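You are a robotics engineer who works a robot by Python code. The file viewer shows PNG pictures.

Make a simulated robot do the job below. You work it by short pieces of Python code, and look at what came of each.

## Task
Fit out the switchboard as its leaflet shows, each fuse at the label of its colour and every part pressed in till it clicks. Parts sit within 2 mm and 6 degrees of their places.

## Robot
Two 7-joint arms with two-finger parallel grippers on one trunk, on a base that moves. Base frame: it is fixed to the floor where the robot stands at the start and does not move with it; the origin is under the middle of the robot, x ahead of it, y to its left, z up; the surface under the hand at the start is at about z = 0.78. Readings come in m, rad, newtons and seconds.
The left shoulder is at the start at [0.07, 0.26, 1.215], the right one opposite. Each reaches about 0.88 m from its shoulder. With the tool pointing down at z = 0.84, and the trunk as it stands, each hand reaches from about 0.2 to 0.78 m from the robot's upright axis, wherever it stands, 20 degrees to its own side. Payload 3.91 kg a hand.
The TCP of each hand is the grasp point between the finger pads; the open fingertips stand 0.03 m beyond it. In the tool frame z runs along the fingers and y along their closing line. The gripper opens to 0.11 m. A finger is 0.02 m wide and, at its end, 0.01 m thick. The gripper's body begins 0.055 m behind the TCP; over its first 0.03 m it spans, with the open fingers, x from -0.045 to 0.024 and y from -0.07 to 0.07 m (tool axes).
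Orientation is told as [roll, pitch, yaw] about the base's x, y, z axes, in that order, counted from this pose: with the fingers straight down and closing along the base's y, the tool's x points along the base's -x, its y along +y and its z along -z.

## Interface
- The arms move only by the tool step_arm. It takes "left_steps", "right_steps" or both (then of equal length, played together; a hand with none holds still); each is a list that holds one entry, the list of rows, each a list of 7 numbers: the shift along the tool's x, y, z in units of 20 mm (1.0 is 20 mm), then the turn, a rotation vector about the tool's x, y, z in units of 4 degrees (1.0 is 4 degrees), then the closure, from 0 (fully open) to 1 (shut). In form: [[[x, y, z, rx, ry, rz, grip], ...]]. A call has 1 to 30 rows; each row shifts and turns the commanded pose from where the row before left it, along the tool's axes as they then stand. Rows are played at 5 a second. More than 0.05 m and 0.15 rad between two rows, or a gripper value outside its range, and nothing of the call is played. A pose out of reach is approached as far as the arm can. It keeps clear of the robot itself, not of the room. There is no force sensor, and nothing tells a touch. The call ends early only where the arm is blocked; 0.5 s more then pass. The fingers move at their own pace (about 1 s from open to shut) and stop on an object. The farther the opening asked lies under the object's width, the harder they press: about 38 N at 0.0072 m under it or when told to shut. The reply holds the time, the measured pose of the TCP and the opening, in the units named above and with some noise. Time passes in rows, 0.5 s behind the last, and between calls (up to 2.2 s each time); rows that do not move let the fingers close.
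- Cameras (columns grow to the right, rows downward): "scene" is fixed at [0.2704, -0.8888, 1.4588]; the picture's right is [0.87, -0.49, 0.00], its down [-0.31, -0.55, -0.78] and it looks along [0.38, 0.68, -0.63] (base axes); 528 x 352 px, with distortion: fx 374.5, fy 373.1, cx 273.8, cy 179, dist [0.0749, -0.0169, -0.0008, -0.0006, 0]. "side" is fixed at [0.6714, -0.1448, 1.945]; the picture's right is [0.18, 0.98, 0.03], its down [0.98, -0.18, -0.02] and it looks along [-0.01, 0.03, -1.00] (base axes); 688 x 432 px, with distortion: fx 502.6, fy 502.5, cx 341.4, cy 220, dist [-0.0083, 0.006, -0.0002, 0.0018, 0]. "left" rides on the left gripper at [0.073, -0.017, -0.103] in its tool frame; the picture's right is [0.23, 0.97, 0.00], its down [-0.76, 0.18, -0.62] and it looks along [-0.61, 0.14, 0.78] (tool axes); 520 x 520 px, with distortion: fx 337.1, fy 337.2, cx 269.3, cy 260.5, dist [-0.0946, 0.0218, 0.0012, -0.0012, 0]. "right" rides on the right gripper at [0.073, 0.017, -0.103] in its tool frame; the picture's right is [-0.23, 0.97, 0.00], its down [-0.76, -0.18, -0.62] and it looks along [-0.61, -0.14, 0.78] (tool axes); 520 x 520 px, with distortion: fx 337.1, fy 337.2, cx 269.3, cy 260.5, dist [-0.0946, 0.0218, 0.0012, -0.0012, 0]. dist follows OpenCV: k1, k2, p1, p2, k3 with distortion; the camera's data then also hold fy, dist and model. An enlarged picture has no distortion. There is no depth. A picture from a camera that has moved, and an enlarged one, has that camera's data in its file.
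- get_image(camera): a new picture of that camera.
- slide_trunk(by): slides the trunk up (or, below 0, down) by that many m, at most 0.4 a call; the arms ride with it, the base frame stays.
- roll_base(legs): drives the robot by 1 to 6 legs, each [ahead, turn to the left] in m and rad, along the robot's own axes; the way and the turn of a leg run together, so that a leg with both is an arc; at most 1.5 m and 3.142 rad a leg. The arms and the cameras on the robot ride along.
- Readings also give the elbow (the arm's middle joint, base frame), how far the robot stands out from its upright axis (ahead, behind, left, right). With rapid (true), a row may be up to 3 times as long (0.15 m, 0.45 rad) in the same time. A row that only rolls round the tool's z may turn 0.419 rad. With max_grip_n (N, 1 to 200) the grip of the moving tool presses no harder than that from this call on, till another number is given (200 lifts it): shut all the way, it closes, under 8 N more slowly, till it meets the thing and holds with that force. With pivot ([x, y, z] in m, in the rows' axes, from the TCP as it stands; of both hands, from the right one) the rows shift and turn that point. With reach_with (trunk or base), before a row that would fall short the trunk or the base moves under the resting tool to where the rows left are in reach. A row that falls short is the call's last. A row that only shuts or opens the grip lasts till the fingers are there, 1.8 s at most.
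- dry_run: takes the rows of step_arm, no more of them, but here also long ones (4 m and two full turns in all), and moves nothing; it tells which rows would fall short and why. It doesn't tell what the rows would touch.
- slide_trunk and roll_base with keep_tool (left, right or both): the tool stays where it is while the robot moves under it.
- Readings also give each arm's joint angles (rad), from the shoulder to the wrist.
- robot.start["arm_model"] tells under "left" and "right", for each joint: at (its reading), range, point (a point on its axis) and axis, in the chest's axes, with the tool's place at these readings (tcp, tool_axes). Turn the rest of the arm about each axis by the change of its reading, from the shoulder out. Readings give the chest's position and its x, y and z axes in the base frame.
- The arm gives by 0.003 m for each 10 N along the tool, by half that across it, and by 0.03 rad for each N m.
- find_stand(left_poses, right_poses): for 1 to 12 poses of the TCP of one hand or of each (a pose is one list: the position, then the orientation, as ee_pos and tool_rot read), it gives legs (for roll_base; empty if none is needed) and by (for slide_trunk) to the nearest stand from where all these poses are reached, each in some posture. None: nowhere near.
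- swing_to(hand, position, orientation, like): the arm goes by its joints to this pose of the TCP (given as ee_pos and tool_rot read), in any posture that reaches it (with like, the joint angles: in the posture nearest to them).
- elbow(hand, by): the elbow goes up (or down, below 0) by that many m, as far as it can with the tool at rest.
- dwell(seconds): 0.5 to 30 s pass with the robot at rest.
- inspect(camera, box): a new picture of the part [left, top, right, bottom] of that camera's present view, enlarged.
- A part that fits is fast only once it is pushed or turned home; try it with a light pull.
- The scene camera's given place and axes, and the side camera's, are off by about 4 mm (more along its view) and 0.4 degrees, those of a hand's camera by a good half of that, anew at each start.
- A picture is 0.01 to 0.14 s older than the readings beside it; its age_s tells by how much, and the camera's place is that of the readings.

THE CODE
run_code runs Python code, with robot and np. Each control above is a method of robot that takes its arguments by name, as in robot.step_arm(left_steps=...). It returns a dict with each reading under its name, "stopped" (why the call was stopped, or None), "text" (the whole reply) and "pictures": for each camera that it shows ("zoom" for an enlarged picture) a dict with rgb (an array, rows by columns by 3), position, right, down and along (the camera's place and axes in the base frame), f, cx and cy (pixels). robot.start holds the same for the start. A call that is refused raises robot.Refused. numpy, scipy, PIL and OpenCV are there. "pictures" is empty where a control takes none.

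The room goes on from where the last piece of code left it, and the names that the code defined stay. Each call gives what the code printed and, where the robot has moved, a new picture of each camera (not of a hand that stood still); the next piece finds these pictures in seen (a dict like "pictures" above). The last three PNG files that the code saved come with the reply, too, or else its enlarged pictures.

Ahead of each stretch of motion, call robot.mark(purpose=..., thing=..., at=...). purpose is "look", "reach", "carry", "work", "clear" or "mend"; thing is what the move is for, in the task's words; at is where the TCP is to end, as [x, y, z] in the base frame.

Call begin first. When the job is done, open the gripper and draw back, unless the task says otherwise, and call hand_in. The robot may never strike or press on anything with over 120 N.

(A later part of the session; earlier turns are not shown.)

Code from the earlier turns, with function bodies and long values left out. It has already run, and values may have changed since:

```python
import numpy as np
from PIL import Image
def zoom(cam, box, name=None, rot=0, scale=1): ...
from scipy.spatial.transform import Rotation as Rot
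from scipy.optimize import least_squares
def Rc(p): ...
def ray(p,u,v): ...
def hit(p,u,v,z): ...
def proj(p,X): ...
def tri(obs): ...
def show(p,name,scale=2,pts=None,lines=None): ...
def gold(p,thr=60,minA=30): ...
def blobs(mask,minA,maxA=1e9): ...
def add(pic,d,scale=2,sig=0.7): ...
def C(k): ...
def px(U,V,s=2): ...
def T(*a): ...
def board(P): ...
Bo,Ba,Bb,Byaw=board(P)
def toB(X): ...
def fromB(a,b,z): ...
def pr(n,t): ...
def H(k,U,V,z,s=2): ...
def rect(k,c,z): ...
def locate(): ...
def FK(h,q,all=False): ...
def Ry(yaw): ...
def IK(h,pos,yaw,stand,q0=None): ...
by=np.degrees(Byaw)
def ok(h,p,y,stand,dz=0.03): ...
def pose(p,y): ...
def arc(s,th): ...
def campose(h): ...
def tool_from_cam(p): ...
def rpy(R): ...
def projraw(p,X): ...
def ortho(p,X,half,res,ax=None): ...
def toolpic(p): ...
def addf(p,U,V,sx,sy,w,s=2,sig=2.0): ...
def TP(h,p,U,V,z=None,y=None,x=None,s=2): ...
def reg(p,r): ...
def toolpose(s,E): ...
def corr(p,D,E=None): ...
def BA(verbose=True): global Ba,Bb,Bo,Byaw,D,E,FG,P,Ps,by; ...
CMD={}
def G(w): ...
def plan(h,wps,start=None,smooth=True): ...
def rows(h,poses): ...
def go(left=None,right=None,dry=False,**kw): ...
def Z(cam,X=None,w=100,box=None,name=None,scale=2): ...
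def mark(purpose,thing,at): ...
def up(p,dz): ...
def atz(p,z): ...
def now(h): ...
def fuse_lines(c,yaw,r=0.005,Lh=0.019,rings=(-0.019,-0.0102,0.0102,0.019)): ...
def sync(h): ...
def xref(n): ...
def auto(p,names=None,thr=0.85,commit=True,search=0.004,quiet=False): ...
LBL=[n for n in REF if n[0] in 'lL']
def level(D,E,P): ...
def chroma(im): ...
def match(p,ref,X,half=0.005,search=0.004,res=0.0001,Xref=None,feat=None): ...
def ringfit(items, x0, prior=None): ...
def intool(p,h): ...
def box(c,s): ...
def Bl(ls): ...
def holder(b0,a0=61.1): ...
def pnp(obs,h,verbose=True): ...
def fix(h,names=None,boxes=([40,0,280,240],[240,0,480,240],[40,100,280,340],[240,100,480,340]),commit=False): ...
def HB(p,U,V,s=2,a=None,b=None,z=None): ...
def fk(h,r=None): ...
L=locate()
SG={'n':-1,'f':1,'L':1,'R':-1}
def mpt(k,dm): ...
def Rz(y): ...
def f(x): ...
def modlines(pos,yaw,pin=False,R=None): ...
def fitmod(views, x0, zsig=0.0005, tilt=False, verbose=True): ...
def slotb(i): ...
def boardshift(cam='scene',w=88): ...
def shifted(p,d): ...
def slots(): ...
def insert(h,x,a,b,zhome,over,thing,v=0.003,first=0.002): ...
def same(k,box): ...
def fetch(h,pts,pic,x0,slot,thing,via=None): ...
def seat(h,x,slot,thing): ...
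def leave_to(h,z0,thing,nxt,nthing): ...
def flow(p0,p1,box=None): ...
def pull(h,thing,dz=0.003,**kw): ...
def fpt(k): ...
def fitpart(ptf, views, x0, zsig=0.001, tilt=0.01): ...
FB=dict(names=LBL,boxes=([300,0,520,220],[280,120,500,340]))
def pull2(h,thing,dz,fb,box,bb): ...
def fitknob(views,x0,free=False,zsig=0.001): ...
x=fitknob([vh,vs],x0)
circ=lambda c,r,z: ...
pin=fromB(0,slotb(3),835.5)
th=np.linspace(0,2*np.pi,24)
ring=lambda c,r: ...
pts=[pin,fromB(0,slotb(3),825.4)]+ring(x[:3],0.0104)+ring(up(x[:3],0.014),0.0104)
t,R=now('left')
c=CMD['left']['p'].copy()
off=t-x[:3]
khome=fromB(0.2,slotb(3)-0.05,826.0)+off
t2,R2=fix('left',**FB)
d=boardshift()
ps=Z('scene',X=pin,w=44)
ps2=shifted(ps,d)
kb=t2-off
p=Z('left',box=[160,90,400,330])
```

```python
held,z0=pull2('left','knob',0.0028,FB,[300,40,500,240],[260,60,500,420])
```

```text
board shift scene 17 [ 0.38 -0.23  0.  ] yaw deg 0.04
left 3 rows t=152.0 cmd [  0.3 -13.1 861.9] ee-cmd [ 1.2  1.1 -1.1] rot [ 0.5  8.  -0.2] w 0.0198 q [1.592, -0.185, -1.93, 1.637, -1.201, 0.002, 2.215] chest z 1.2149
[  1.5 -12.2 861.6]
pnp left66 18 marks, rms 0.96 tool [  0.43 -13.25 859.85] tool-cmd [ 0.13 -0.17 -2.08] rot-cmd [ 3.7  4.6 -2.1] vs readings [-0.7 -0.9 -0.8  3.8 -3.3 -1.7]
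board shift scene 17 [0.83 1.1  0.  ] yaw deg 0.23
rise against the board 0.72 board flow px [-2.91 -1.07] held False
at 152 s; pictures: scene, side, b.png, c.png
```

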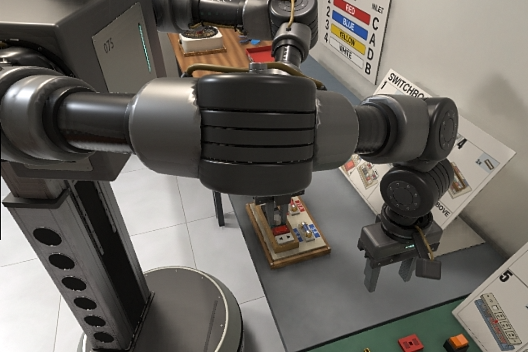

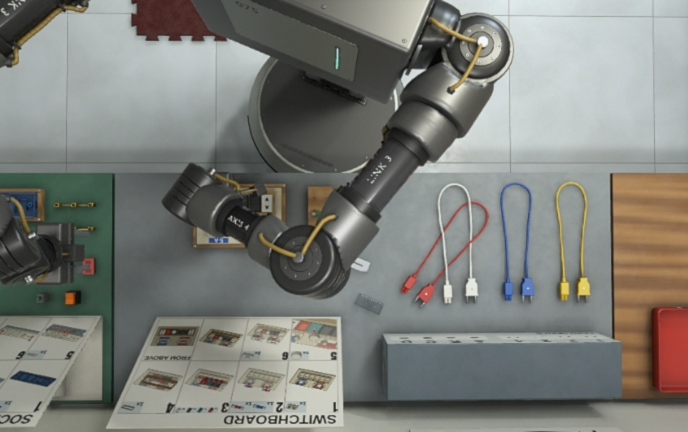

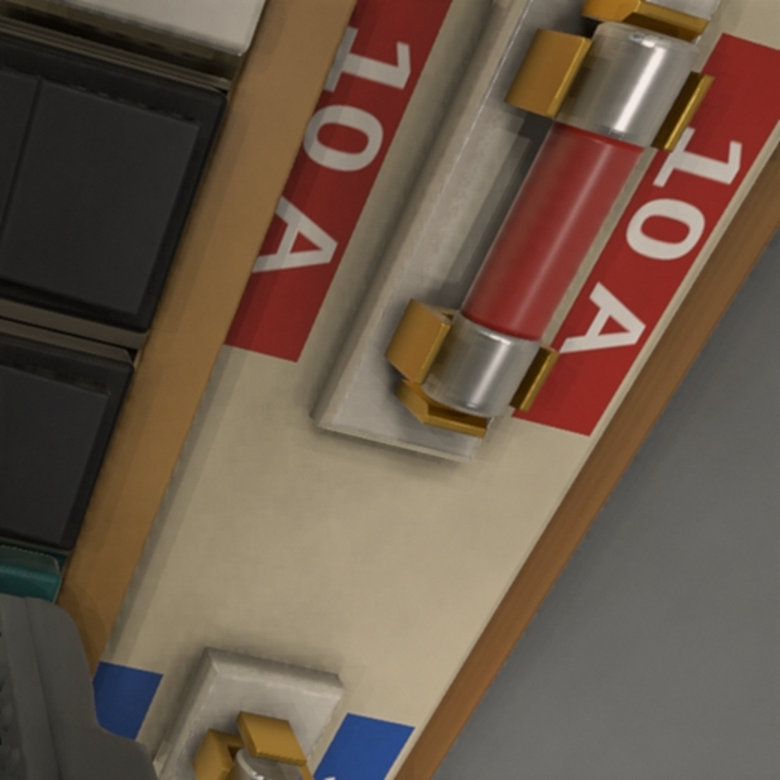

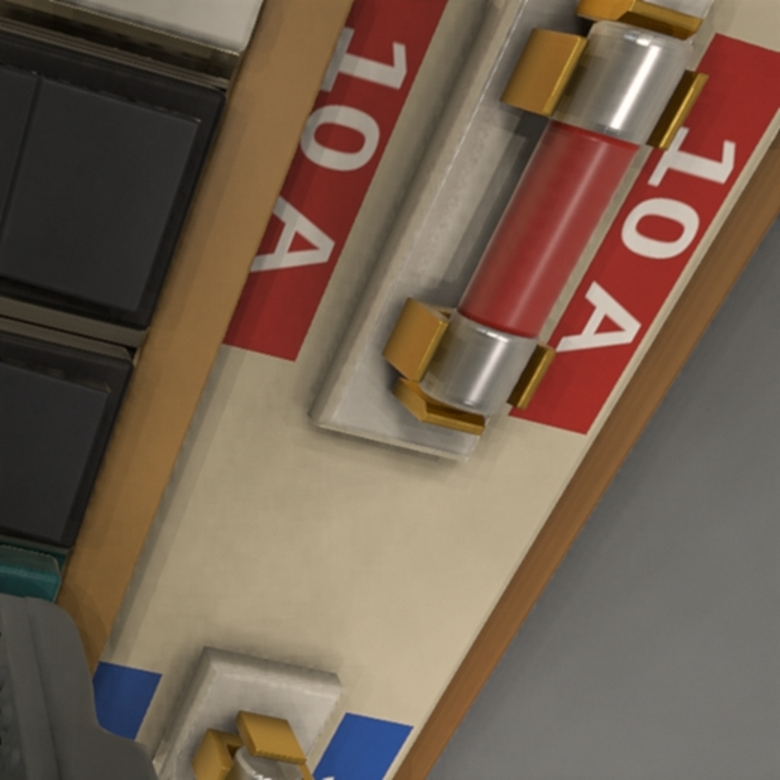

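```python
pp=p
ps=Z('scene',X=pin,w=44); show(ps,'b.png',2)
p=Z('left',box=[160,90,400,330]); show(p,'a.png',1.5)
print('teal flow',flow(pp,p,[160,140,340,215]),'red flow',flow(pp,p,[190,320,275,440]),'knob',flow(pp,p,[200,200,285,315]))
print('scene knob',flow(ps2,ps,[240,130,325,260]),'scene red',flow(ps2,ps,[230,265,420,350]),'scene fuse',flow(ps2,ps,[430,0,528,150]))
```

```text
teal flow [-0.12  0.34] red flow [0.1  0.33] knob [ 0.1 -0.1]
scene knob [ 1.16 -8.11] scene red [ 0.15 -9.67] scene fuse [-0.03 -4.97]
at 152 s; pictures: b.png, a.png
```

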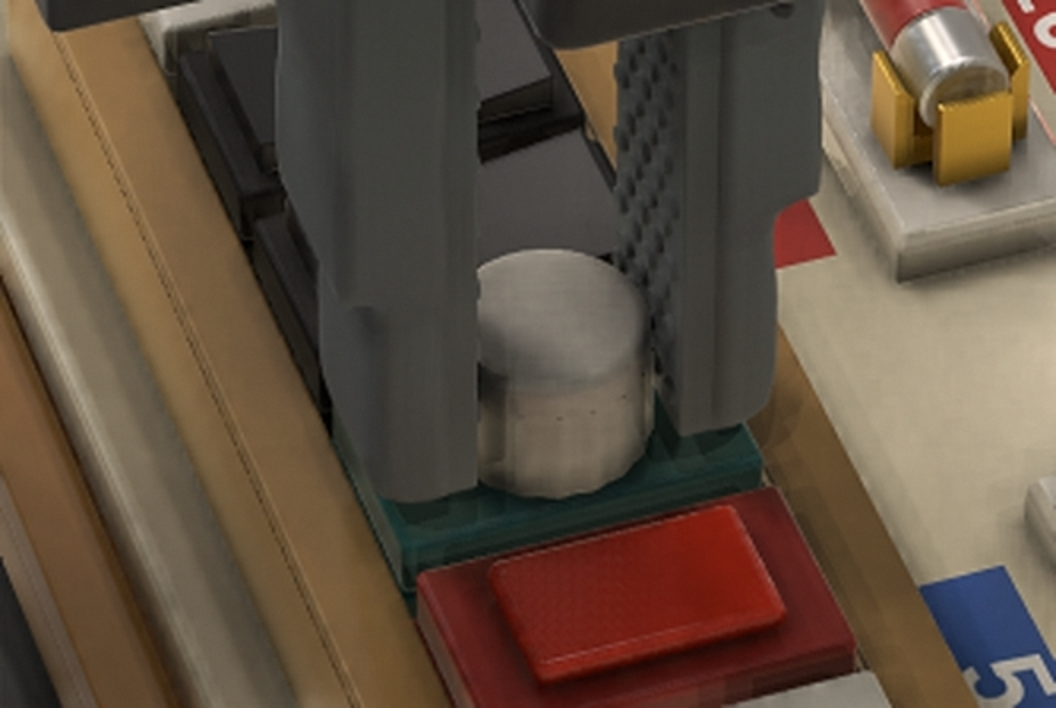

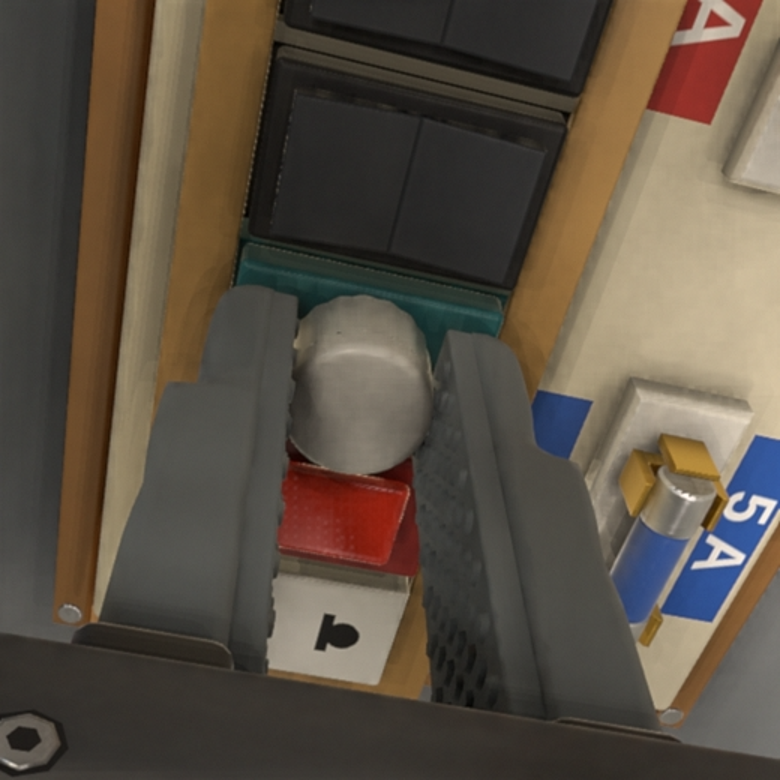

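```python
p=Z('side',box=[310,245,400,320]); show(p,'a.png',1.5)
p=Z('side',box=[120,312,300,400]); im=Image.fromarray(p['rgb']).rotate(180).resize((1376,int(1376*p['rgb'].shape[0]/p['rgb'].shape[1])),Image.BICUBIC); im.save('b.png')
print(L['c1'],L['c2'])
print(SG)
```

```text
(array([ 0.7527, -0.1009,  0.804 ]), np.float64(-32.47338271568582), np.float64(26.3), np.float64(60.5)) (array([ 0.8505, -0.0892,  0.804 ]), np.float64(-34.2417662336049), np.float64(26.3), np.float64(60.8))
{'n': -1, 'f': 1, 'L': 1, 'R': -1}
at 152 s; pictures: a.png, b.png
```

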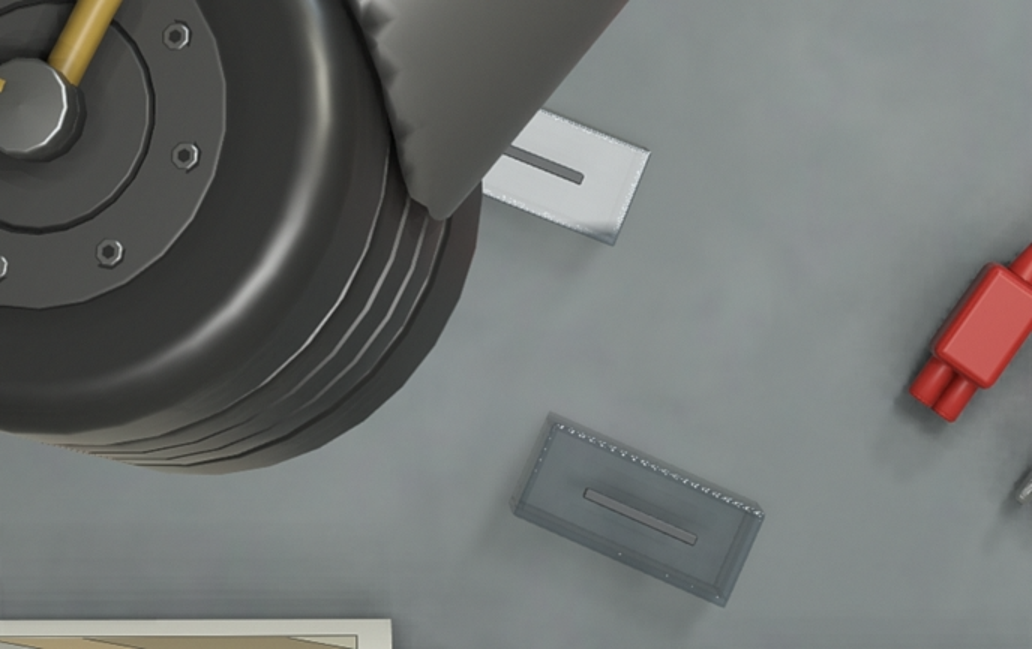

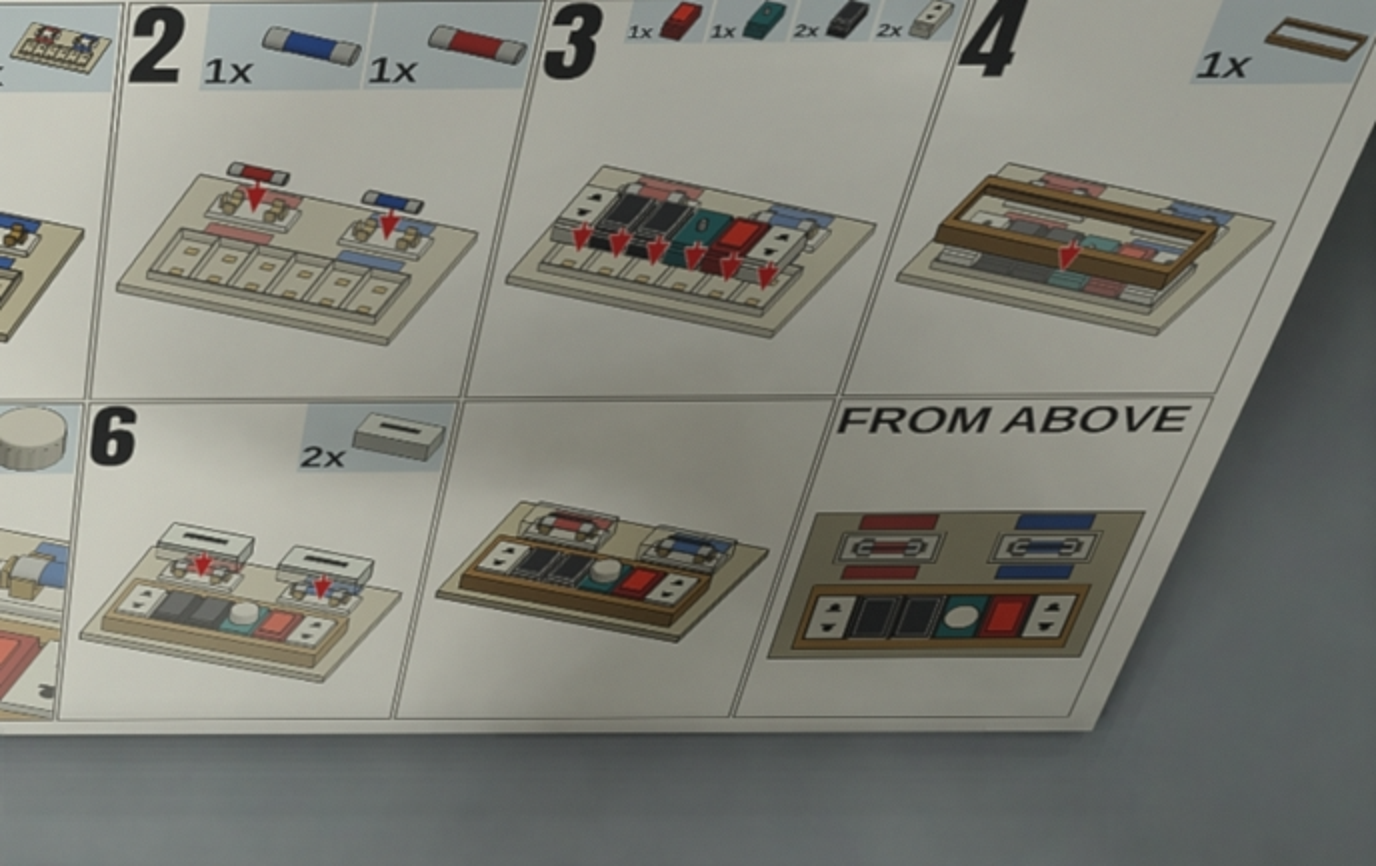

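```python
c=CMD['left']['p'].copy()
c1=L['c1'][0]; y1=L['c1'][1]-90
mark('clear','knob',atz(c,0.885))
r=go(left=[dict(p=atz(c,z0),n=1,stop=True),dict(g=G(0.033),hold=1)])
print(fk('left'))
hov=atz(c1,0.848)
w=[dict(p=atz(c,0.878),v=0.015),dict(p=atz(c+(c1-c)*0.08,0.893),g=G(0.046)),dict(p=atz(c+(c1-c)*0.85,0.885),yaw=y1),dict(p=atz(c1,0.862)),dict(p=hov,v=0.015,hold=1)]
go(left=w,dry=True)
if r['left_grip_width']>0.028:
    mark('reach','cover',hov)
    r=go(left=w); print(fk('left'))
    p=Z('left',box=[150,60,410,320]); show(p,'a.png',2)
```

```text
left 2 rows t=152.9 cmd [  0.3 -13.1 859.1] ee-cmd [ 1.9 -1.4 -2.2] rot [ 1.2  0.8 -1.2] w 0.0336 q [1.588, -0.19, -1.936, 1.634, -1.201, -0.005, 2.213] chest z 1.2149
[  1.2 -12.1 858.8]
15 rows: every row is in reach
left 15 rows t=156.2 cmd [135.2 265.8 848. ] ee-cmd [ 1.  -0.5  0. ] rot [-1.7  1.1 -2.4] w 0.0458 q [1.658, 0.614, -2.119, 2.079, -1.093, -0.169, 1.414] chest z 1.2118
[135.8 266.  847.7]
at 156 s; pictures: scene, left, side, a.png
```

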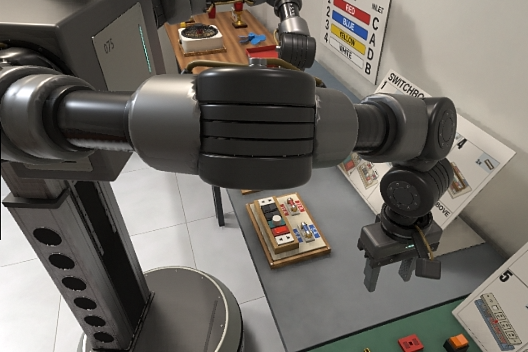

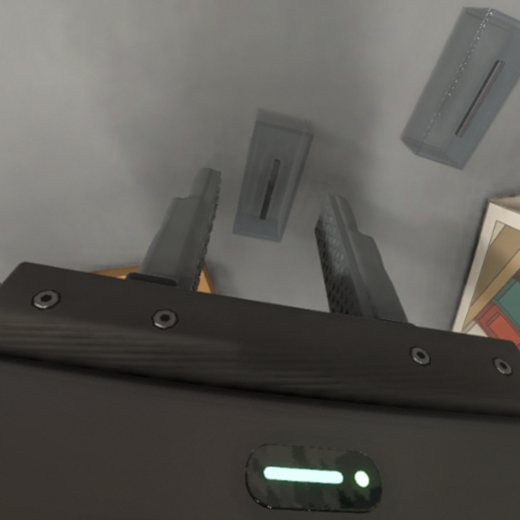

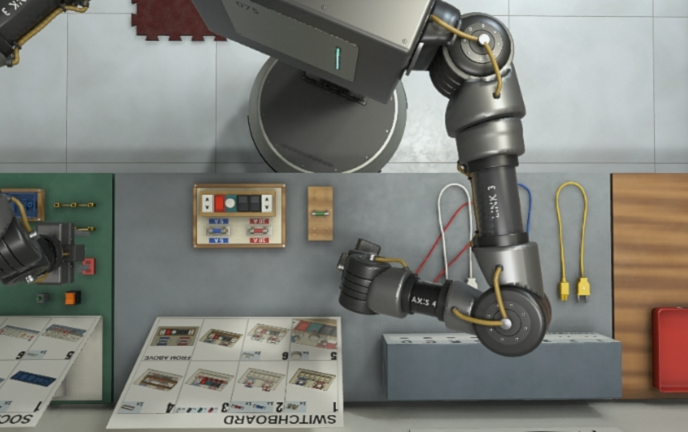

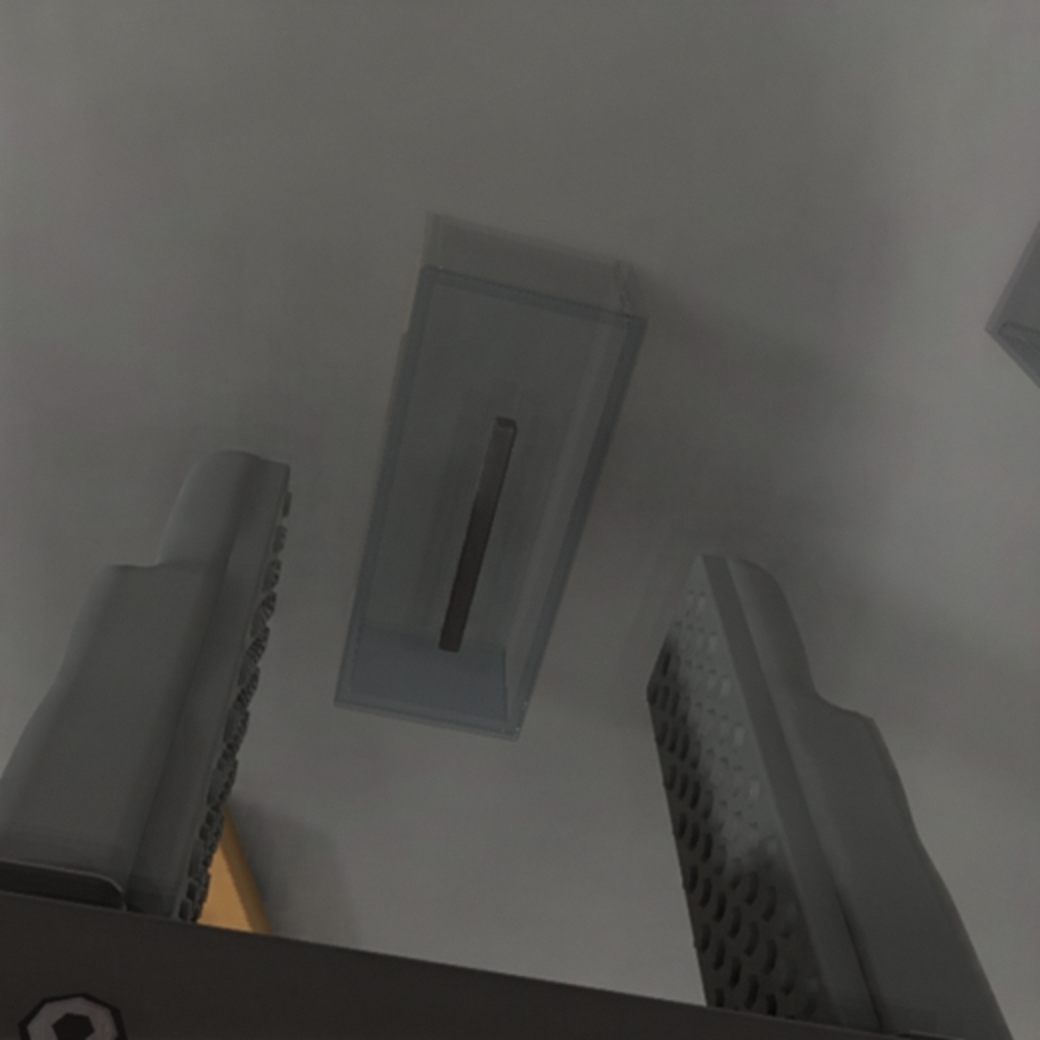

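```python
def Zavg(cam,n=4,**k):
    ps=[Z(cam,**k) for _ in range(n)]; p=dict(ps[0]); p['raw']=np.mean([q['rgb'].astype(float) for q in ps],0); p['rgb']=p['raw'].round().astype(np.uint8); return p
def enh(p,lo=1,hi=99):
    a=p.get('raw',p['rgb'].astype(float)); l,h=np.percentile(a,lo),np.percentile(a,hi); q=dict(p); q['rgb']=np.clip((a-l)/(h-l)*255,0,255).astype(np.uint8); return q
pc=Zavg('left',box=[200,95,350,245]); show(enh(pc,2,99.9),'a.png',2)
pc2=Zavg('left',box=[350,0,520,170]); show(enh(pc2,2,99.9),'b.png',2)
d=boardshift()
ps=Zavg('scene',X=fromB(40,0,810),w=88); show(ps,'c.png',2.4)
```

```text
board shift scene 19 [0.4  0.24 0.  ] yaw deg 0.02
at 156 s; pictures: a.png, b.png, c.png
```

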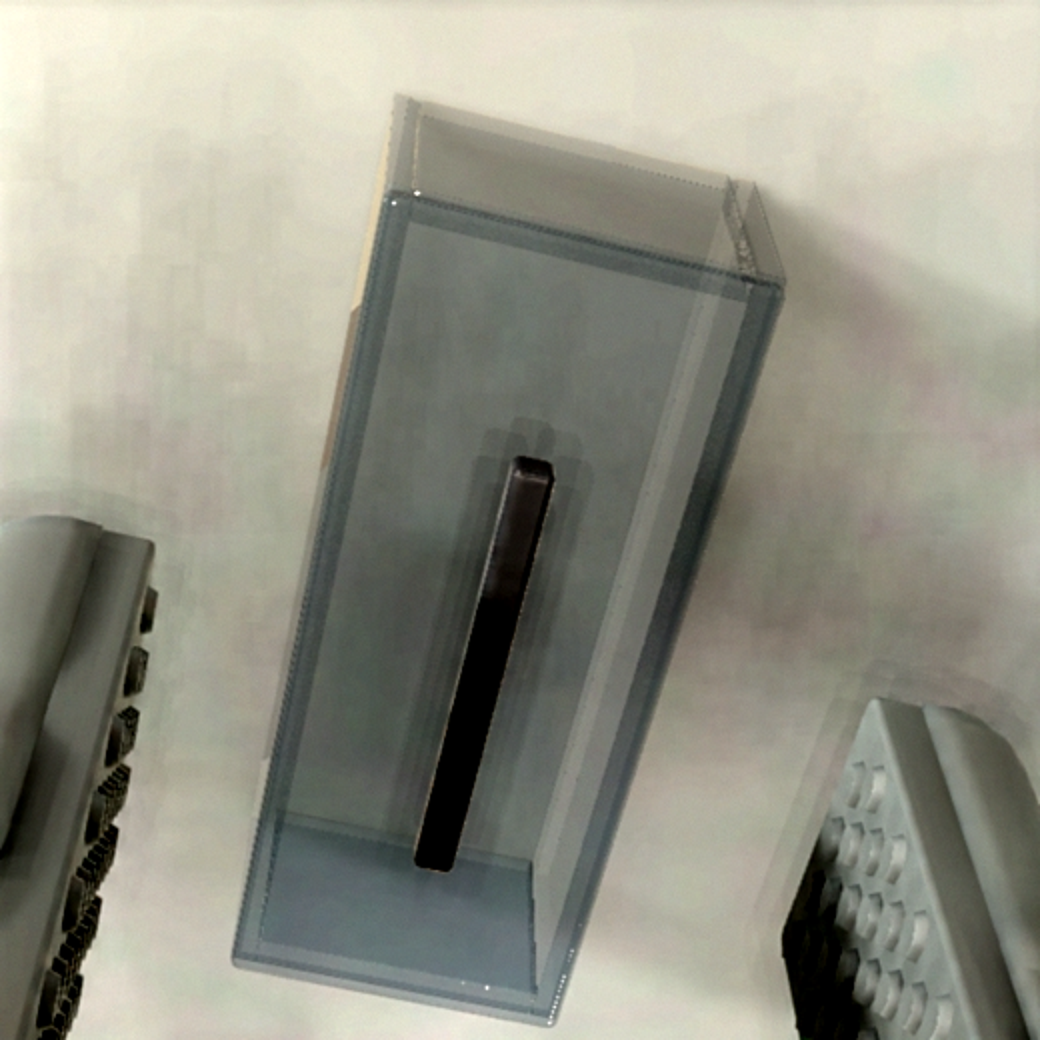

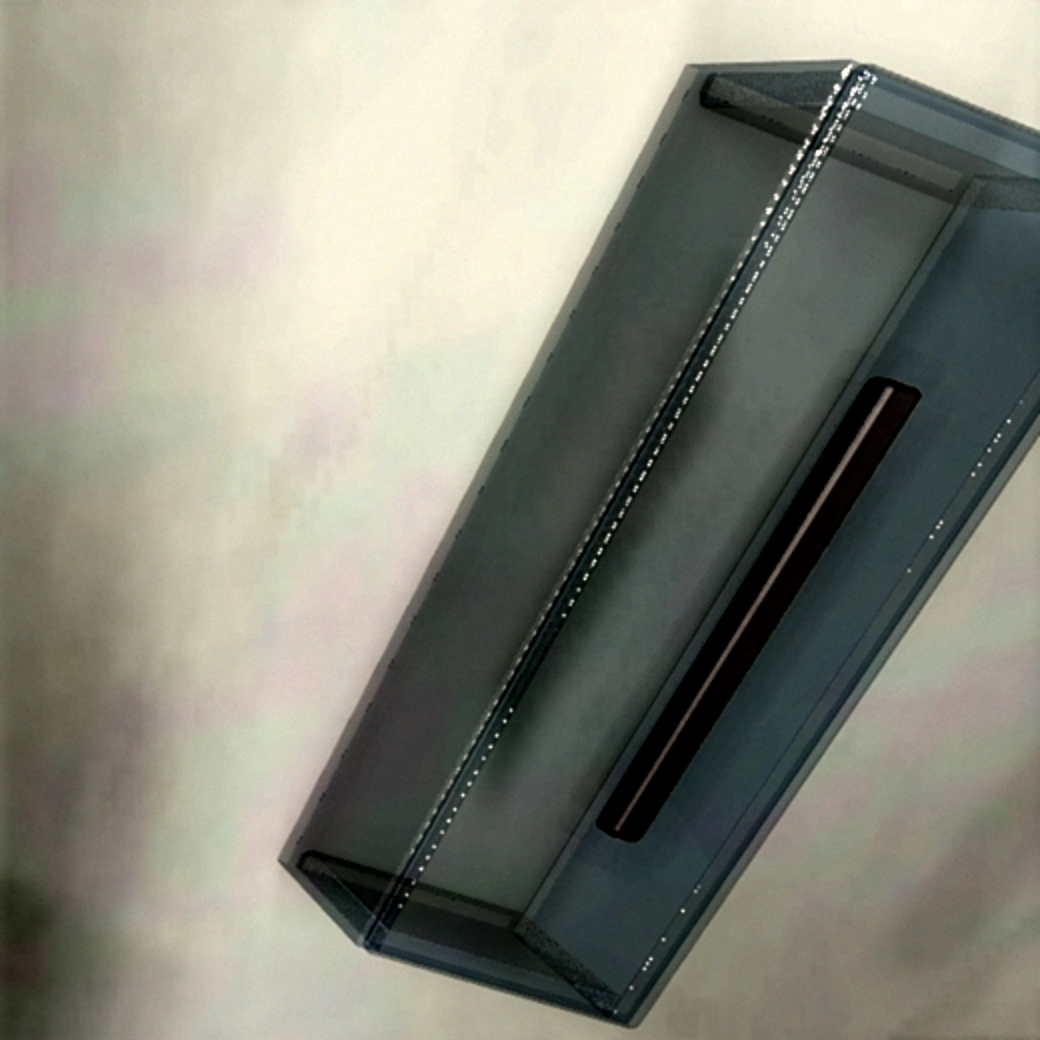

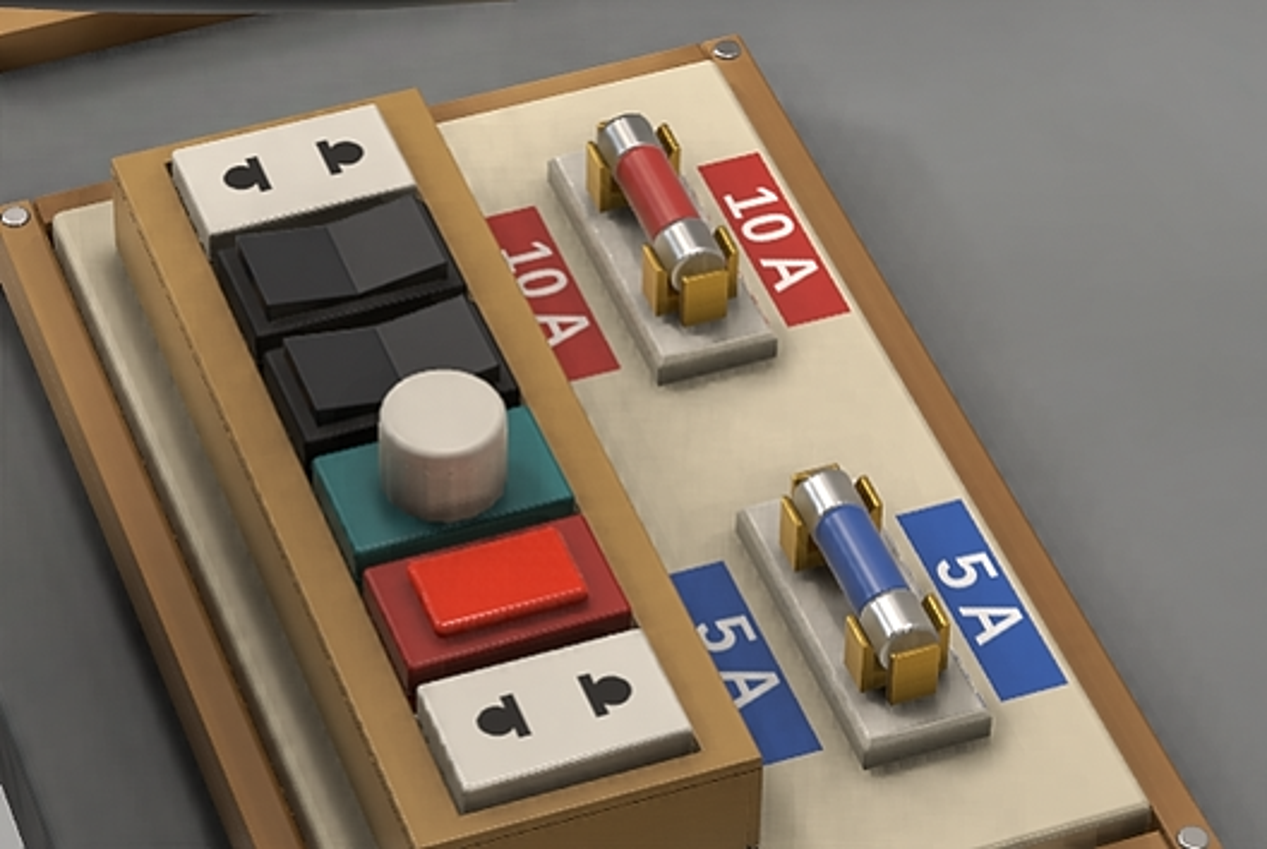

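```python
def cpt(k,D):
    # key: level (t/b) + n/f + L/R ; origin bottom centre, x across (far), y along (left)
    return np.array([SG[k[1]]*D[0]/2,SG[k[2]]*D[1]/2,D[2] if k[0]=='t' else 0.])
o1=[('tnL',385,191),('tfL',785,286),('tfR',554,1027),('tnR',231,965),('bnL',394,94),('bfL',755,181)]
o2=[('bnL',684,65),('bnR',278,861),('tnL',862,62),('tnR',368,951),('tfR',636,1028)]
Cc,Cc2=C(pc),C(pc2)
def f(v):
    r=[]
    for p_,ob,xx in ((Cc,o1,v[0:3]),(Cc2,o2,v[3:6])):
        for k,U,V in ob: r+=list(proj(p_,np.array([xx[0],xx[1],v[9]])+Rz(xx[2])@cpt(k,v[6:9]))[0]-np.array(px(U,V,2)))
    return np.array(r+[(v[9]-0.780)/0.0005])
v0=np.array([*L['c1'][0][:2],np.radians(L['c1'][1]),*L['c2'][0][:2],np.radians(L['c2'][1]),0.0263,0.0605,0.0235,0.78])
s=least_squares(f,v0,x_scale=1e-3); v=s.x
print(toB([v[0],v[1],v[9]]),np.degrees(v[2]),toB([v[3],v[4],v[9]]),np.degrees(v[5]),v[6:]*1000); print(np.round(s.fun,1))
t,R=now('left'); print(toB(t))
cv=v.copy()
```

```text
[135.6563 265.3912 780.    ] -32.50680127926701 [229.4143 294.9732 780.    ] -34.38822657037175 [ 26.4734  60.4167  23.2846 780.    ]
[-0.1 -0.5  0.6  0.5  0.4  0.   0.   0.3  0.6 -0.5 -1.6  0.3  0.3  0.5  1.  -0.6 -0.3 -0.4 -1.2  0.2  0.4  0.2  0. ]
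[136.278  266.2354 848.073 ]
at 156 s; pictures: none, as the robot has not moved
```

```python
sync('left')
CD=np.array([0.0264,0.0604,0.0233])
g1=np.array([cv[0],cv[1],0.819])
mark('reach','cover',g1)
r=go(left=[dict(p=atz(g1,0.838),yaw=np.degrees(cv[2])-90,v=0.012,g=G(0.038)),dict(p=g1,v=0.012,stop=True),dict(g=1.0,hold=1)]); print(fk('left'))
pc=Zavg('left',box=[170,80,390,300]); show(enh(pc,2,99.9),'a.png',2)
```

```text
sync left [1.11 0.47 0.07] rot err [-3.   1.3 -0.9]
left 6 rows t=158.2 cmd [135.7 265.4 819. ] ee-cmd [ 0.7 -1.2 -1.7] rot [ 0.   0.  -1.9] w 0.0256 q [1.585, 0.597, -2.128, 2.021, -1.061, -0.216, 1.375] chest z 1.2118
[135.1 263.9 817.4]
at 158 s; pictures: scene, left, side, a.png
```

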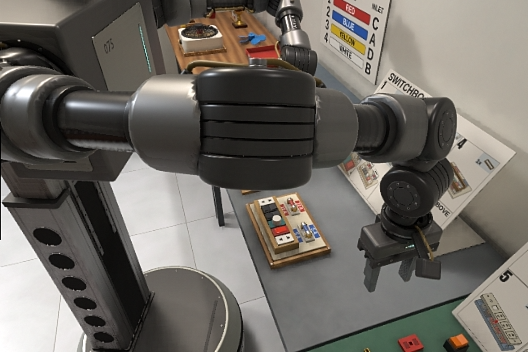

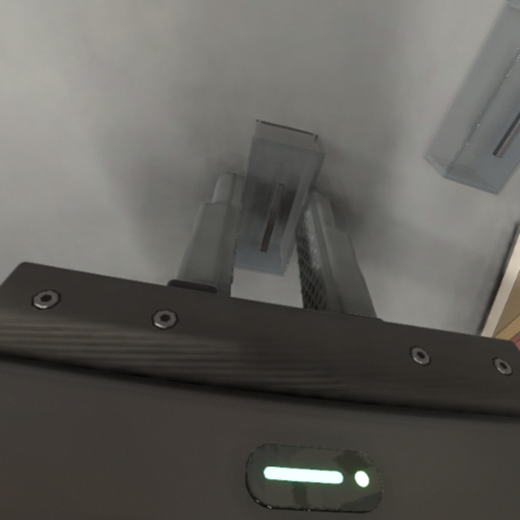

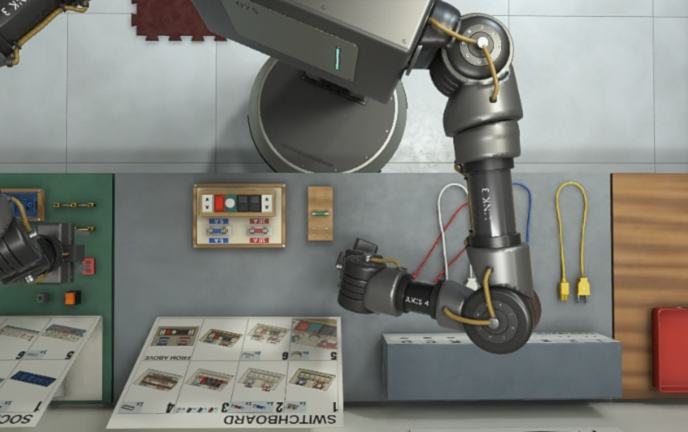

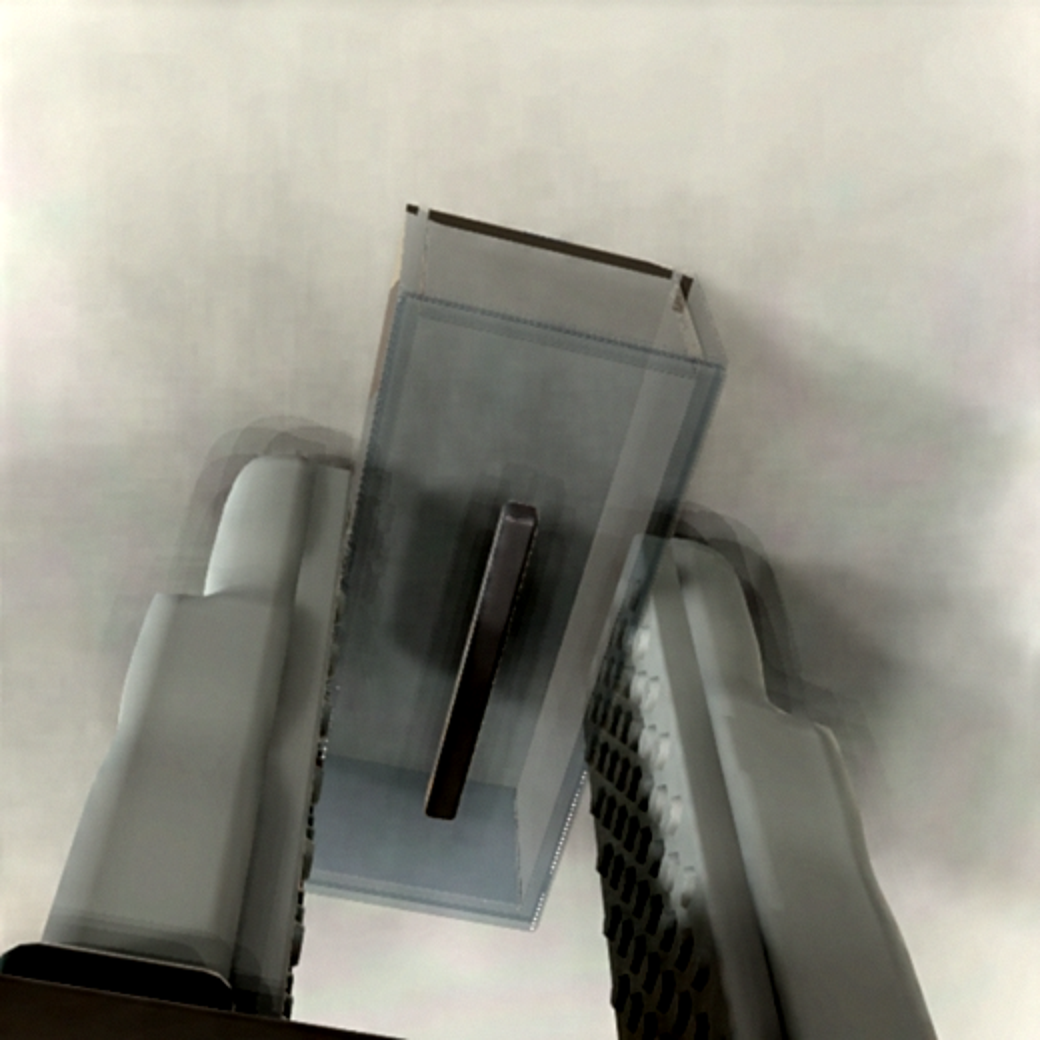

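```python
cpf=lambda k:cpt(k,CD)
items=[('bnL',406,204),('bfL',692,277),('tnL',398,291),('tfL',726,366),('tfR',536,931),('tnR','tfR',310,891)]
xc,Rc=fitpart(cpf,[(C(pc),2,1.0,items)],[cv[0],cv[1],0.780,cv[2]],zsig=0.001,tilt=0.02)
t,R=now('left'); print(toB(t))
ihc=R.T@(xc[:3]-t); ihR=R.T@Rc; print('in hand',ihc*1000,Rot.from_matrix(ihR@(Ry(-90).T).T).as_rotvec()*1000)
# where the hand goes so that the cover is level over the plinth
def handfor(a,b,z,ihc,ihR):
    Rh=Rz(Byaw)@ihR.T; return fromB(a,b,z)-Rh@ihc,Rh
ph,Rh=handfor(61.1,-46.0,812.5,ihc,ihR); print(toB(ph),Rot.from_matrix(Rh@Ry(by-90).T).as_rotvec()*1000)
c=CMD['left']['p'].copy()
w=[dict(p=atz(c,0.845),v=0.02),dict(p=atz(c+(ph-c)*0.15,0.882)),dict(p=atz(c+(ph-c)*0.93,0.882),yaw=by-90),dict(p=atz(ph,0.876),v=0.02),dict(p=atz(ph,0.868),v=0.01),dict(p=ph,v=0.008,hold=1)]
go(left=w,dry=True)
```

```text
fit [136.9  265.75 779.81] yaw-board -21.74 tilt about a,b (deg) [-0.58  0.05] res [ 0.8  0.9 -0.2 -1.7  0.1 -0.  -0.2  0.3 -0.5  0.1 -0.4 -0.2 -0.5  0.1]
[136.4657 264.4466 817.8971]
in hand [ 1.4249 -0.0897 38.0822] [-2.9133 -8.31   -4.2656]
[ 61.2938 -47.7419 850.5686] [ 8.7027  1.344  -4.2656]
20 rows: every row is in reach
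at 158 s; pictures: scene, side
```

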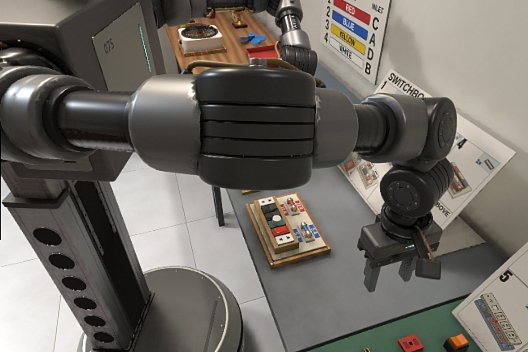

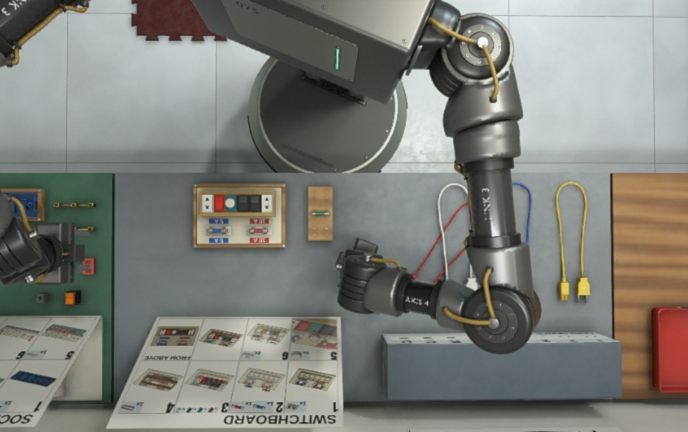

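```python
ph=fromB(61.1,-47.3,850.3)
w=[dict(p=atz(c,0.845),v=0.02),dict(p=atz(c+(ph-c)*0.15,0.882)),dict(p=atz(c+(ph-c)*0.95,0.882),yaw=by-90.15),dict(p=atz(ph,0.876),v=0.02),dict(p=atz(ph,0.868),v=0.005),dict(p=ph,v=0.008,hold=1)]
mark('carry','cover',ph)
r=go(left=w); print(fk('left'))
pc=Zavg('left',box=[170,80,390,300]); show(pc,'a.png',2)
try:
    t,R=fix('left')
except Exception as e: print(e)
d=boardshift()
ps=Zavg('scene',X=fromB(61.1,-46,812),w=50); show(ps,'b.png',2.2)
```

```text
left 20 rows t=162.4 cmd [ 61.1 -47.3 850.3] ee-cmd [ 0.3 -1.  -1.3] rot [2.5 2.6 0.4] w 0.0256 q [1.55, -0.223, -1.962, 1.306, -1.194, 0.084, 1.944] chest z 1.2183
[ 61.7 -46.3 848.5]
Traceback (most recent call last):
  File "code83", line 2, in Zavg
    ps=[Z(cam,**k) for _ in range(n)]; p=dict(ps[0]); p['raw']=np.mean([q['rgb'].astype(float) for q in ps],0); p['rgb']=p['raw'].round().astype(np.uint8); return p
        ~^^^^^^^^^
  File "code25", line 54, in Z
    p=campose(cam); p['cam']=cam; p['shot']=cam+str(SHOT[cam]); reg(p,LOG[-1])
                                                                ~~~^^^^^^^^^^^
  File "code24", line 5, in reg
    h=p['cam']; t,R=tool_from_cam(p); ee=np.array(r[h+'_ee_pos']); Re=Rot.from_euler('xyz',r[h+'_tool_rot']).as_matrix()@R0
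                    ~~~~~~~~~~~~~^^^
  File "code20", line 6, in tool_from_cam
    h=p['cam']; R=Rc(p)@RCT[h].T; U,_,Vt=np.linalg.svd(R); R=U@Vt
                  ~~^^^
TypeError: 'numpy.ndarray' object is not callable
at 162 s; pictures: scene, left, side
```

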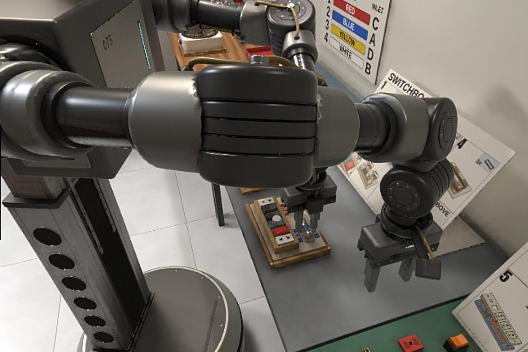

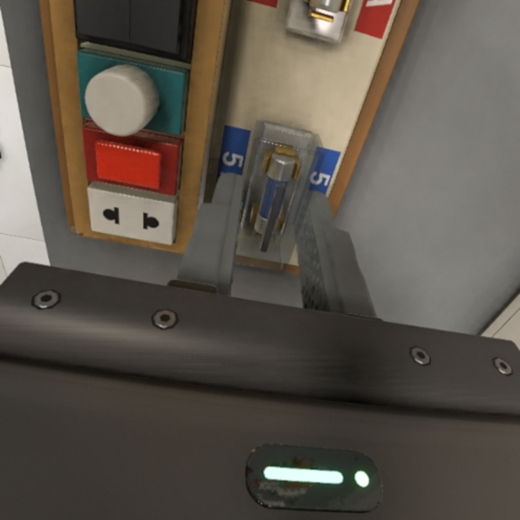

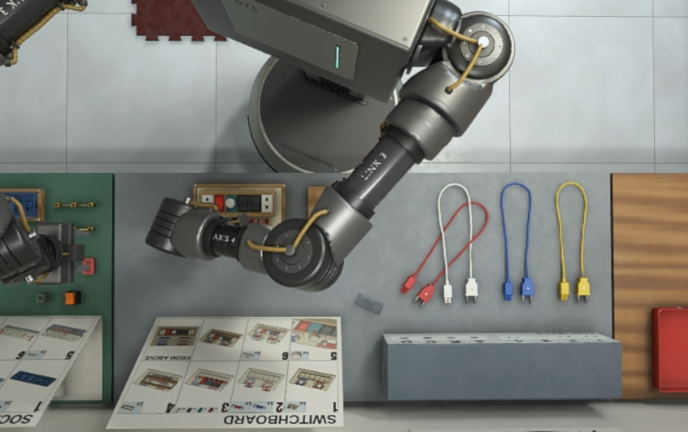

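```python
def Rc(p): return np.stack([p['right'],p['down'],p['along']],1)
pc=Zavg('left',box=[205,105,375,275]); show(pc,'a.png',2)
t,R=fix('left',names=LBL,boxes=([180,0,420,200],[200,80,360,240]))
d=boardshift()
ps=Zavg('scene',X=fromB(61.1,-46,812),w=50); show(ps,'b.png',2.2)
def coverlines(c,R):
    return [np.array([c+R@(q/1000) for q in l]) for l in box([0,0,CD[2]*500],CD*1000)]
cc=t+R@ihc; Rcv=R@ihR
print(toB(cc))
show(pc,'c.png',2,lines=[proj(C(pc),l) for l in coverlines(cc,Rcv)+holder(-46.0)[:6]])
```

```text
pnp left70 12 marks, rms 0.69 tool [ 59.99 -47.52 849.75] tool-cmd [-1.11 -0.22 -0.55] rot-cmd [2.3 2.  2.2] vs readings [-0.9  0.2  0.4 -0.2  0.1  1.1]
board shift scene 5 [0.42 0.23 0.  ] yaw deg 0.04
[ 59.8154 -46.0217 811.672 ]
at 162 s; pictures: a.png, b.png, c.png
```

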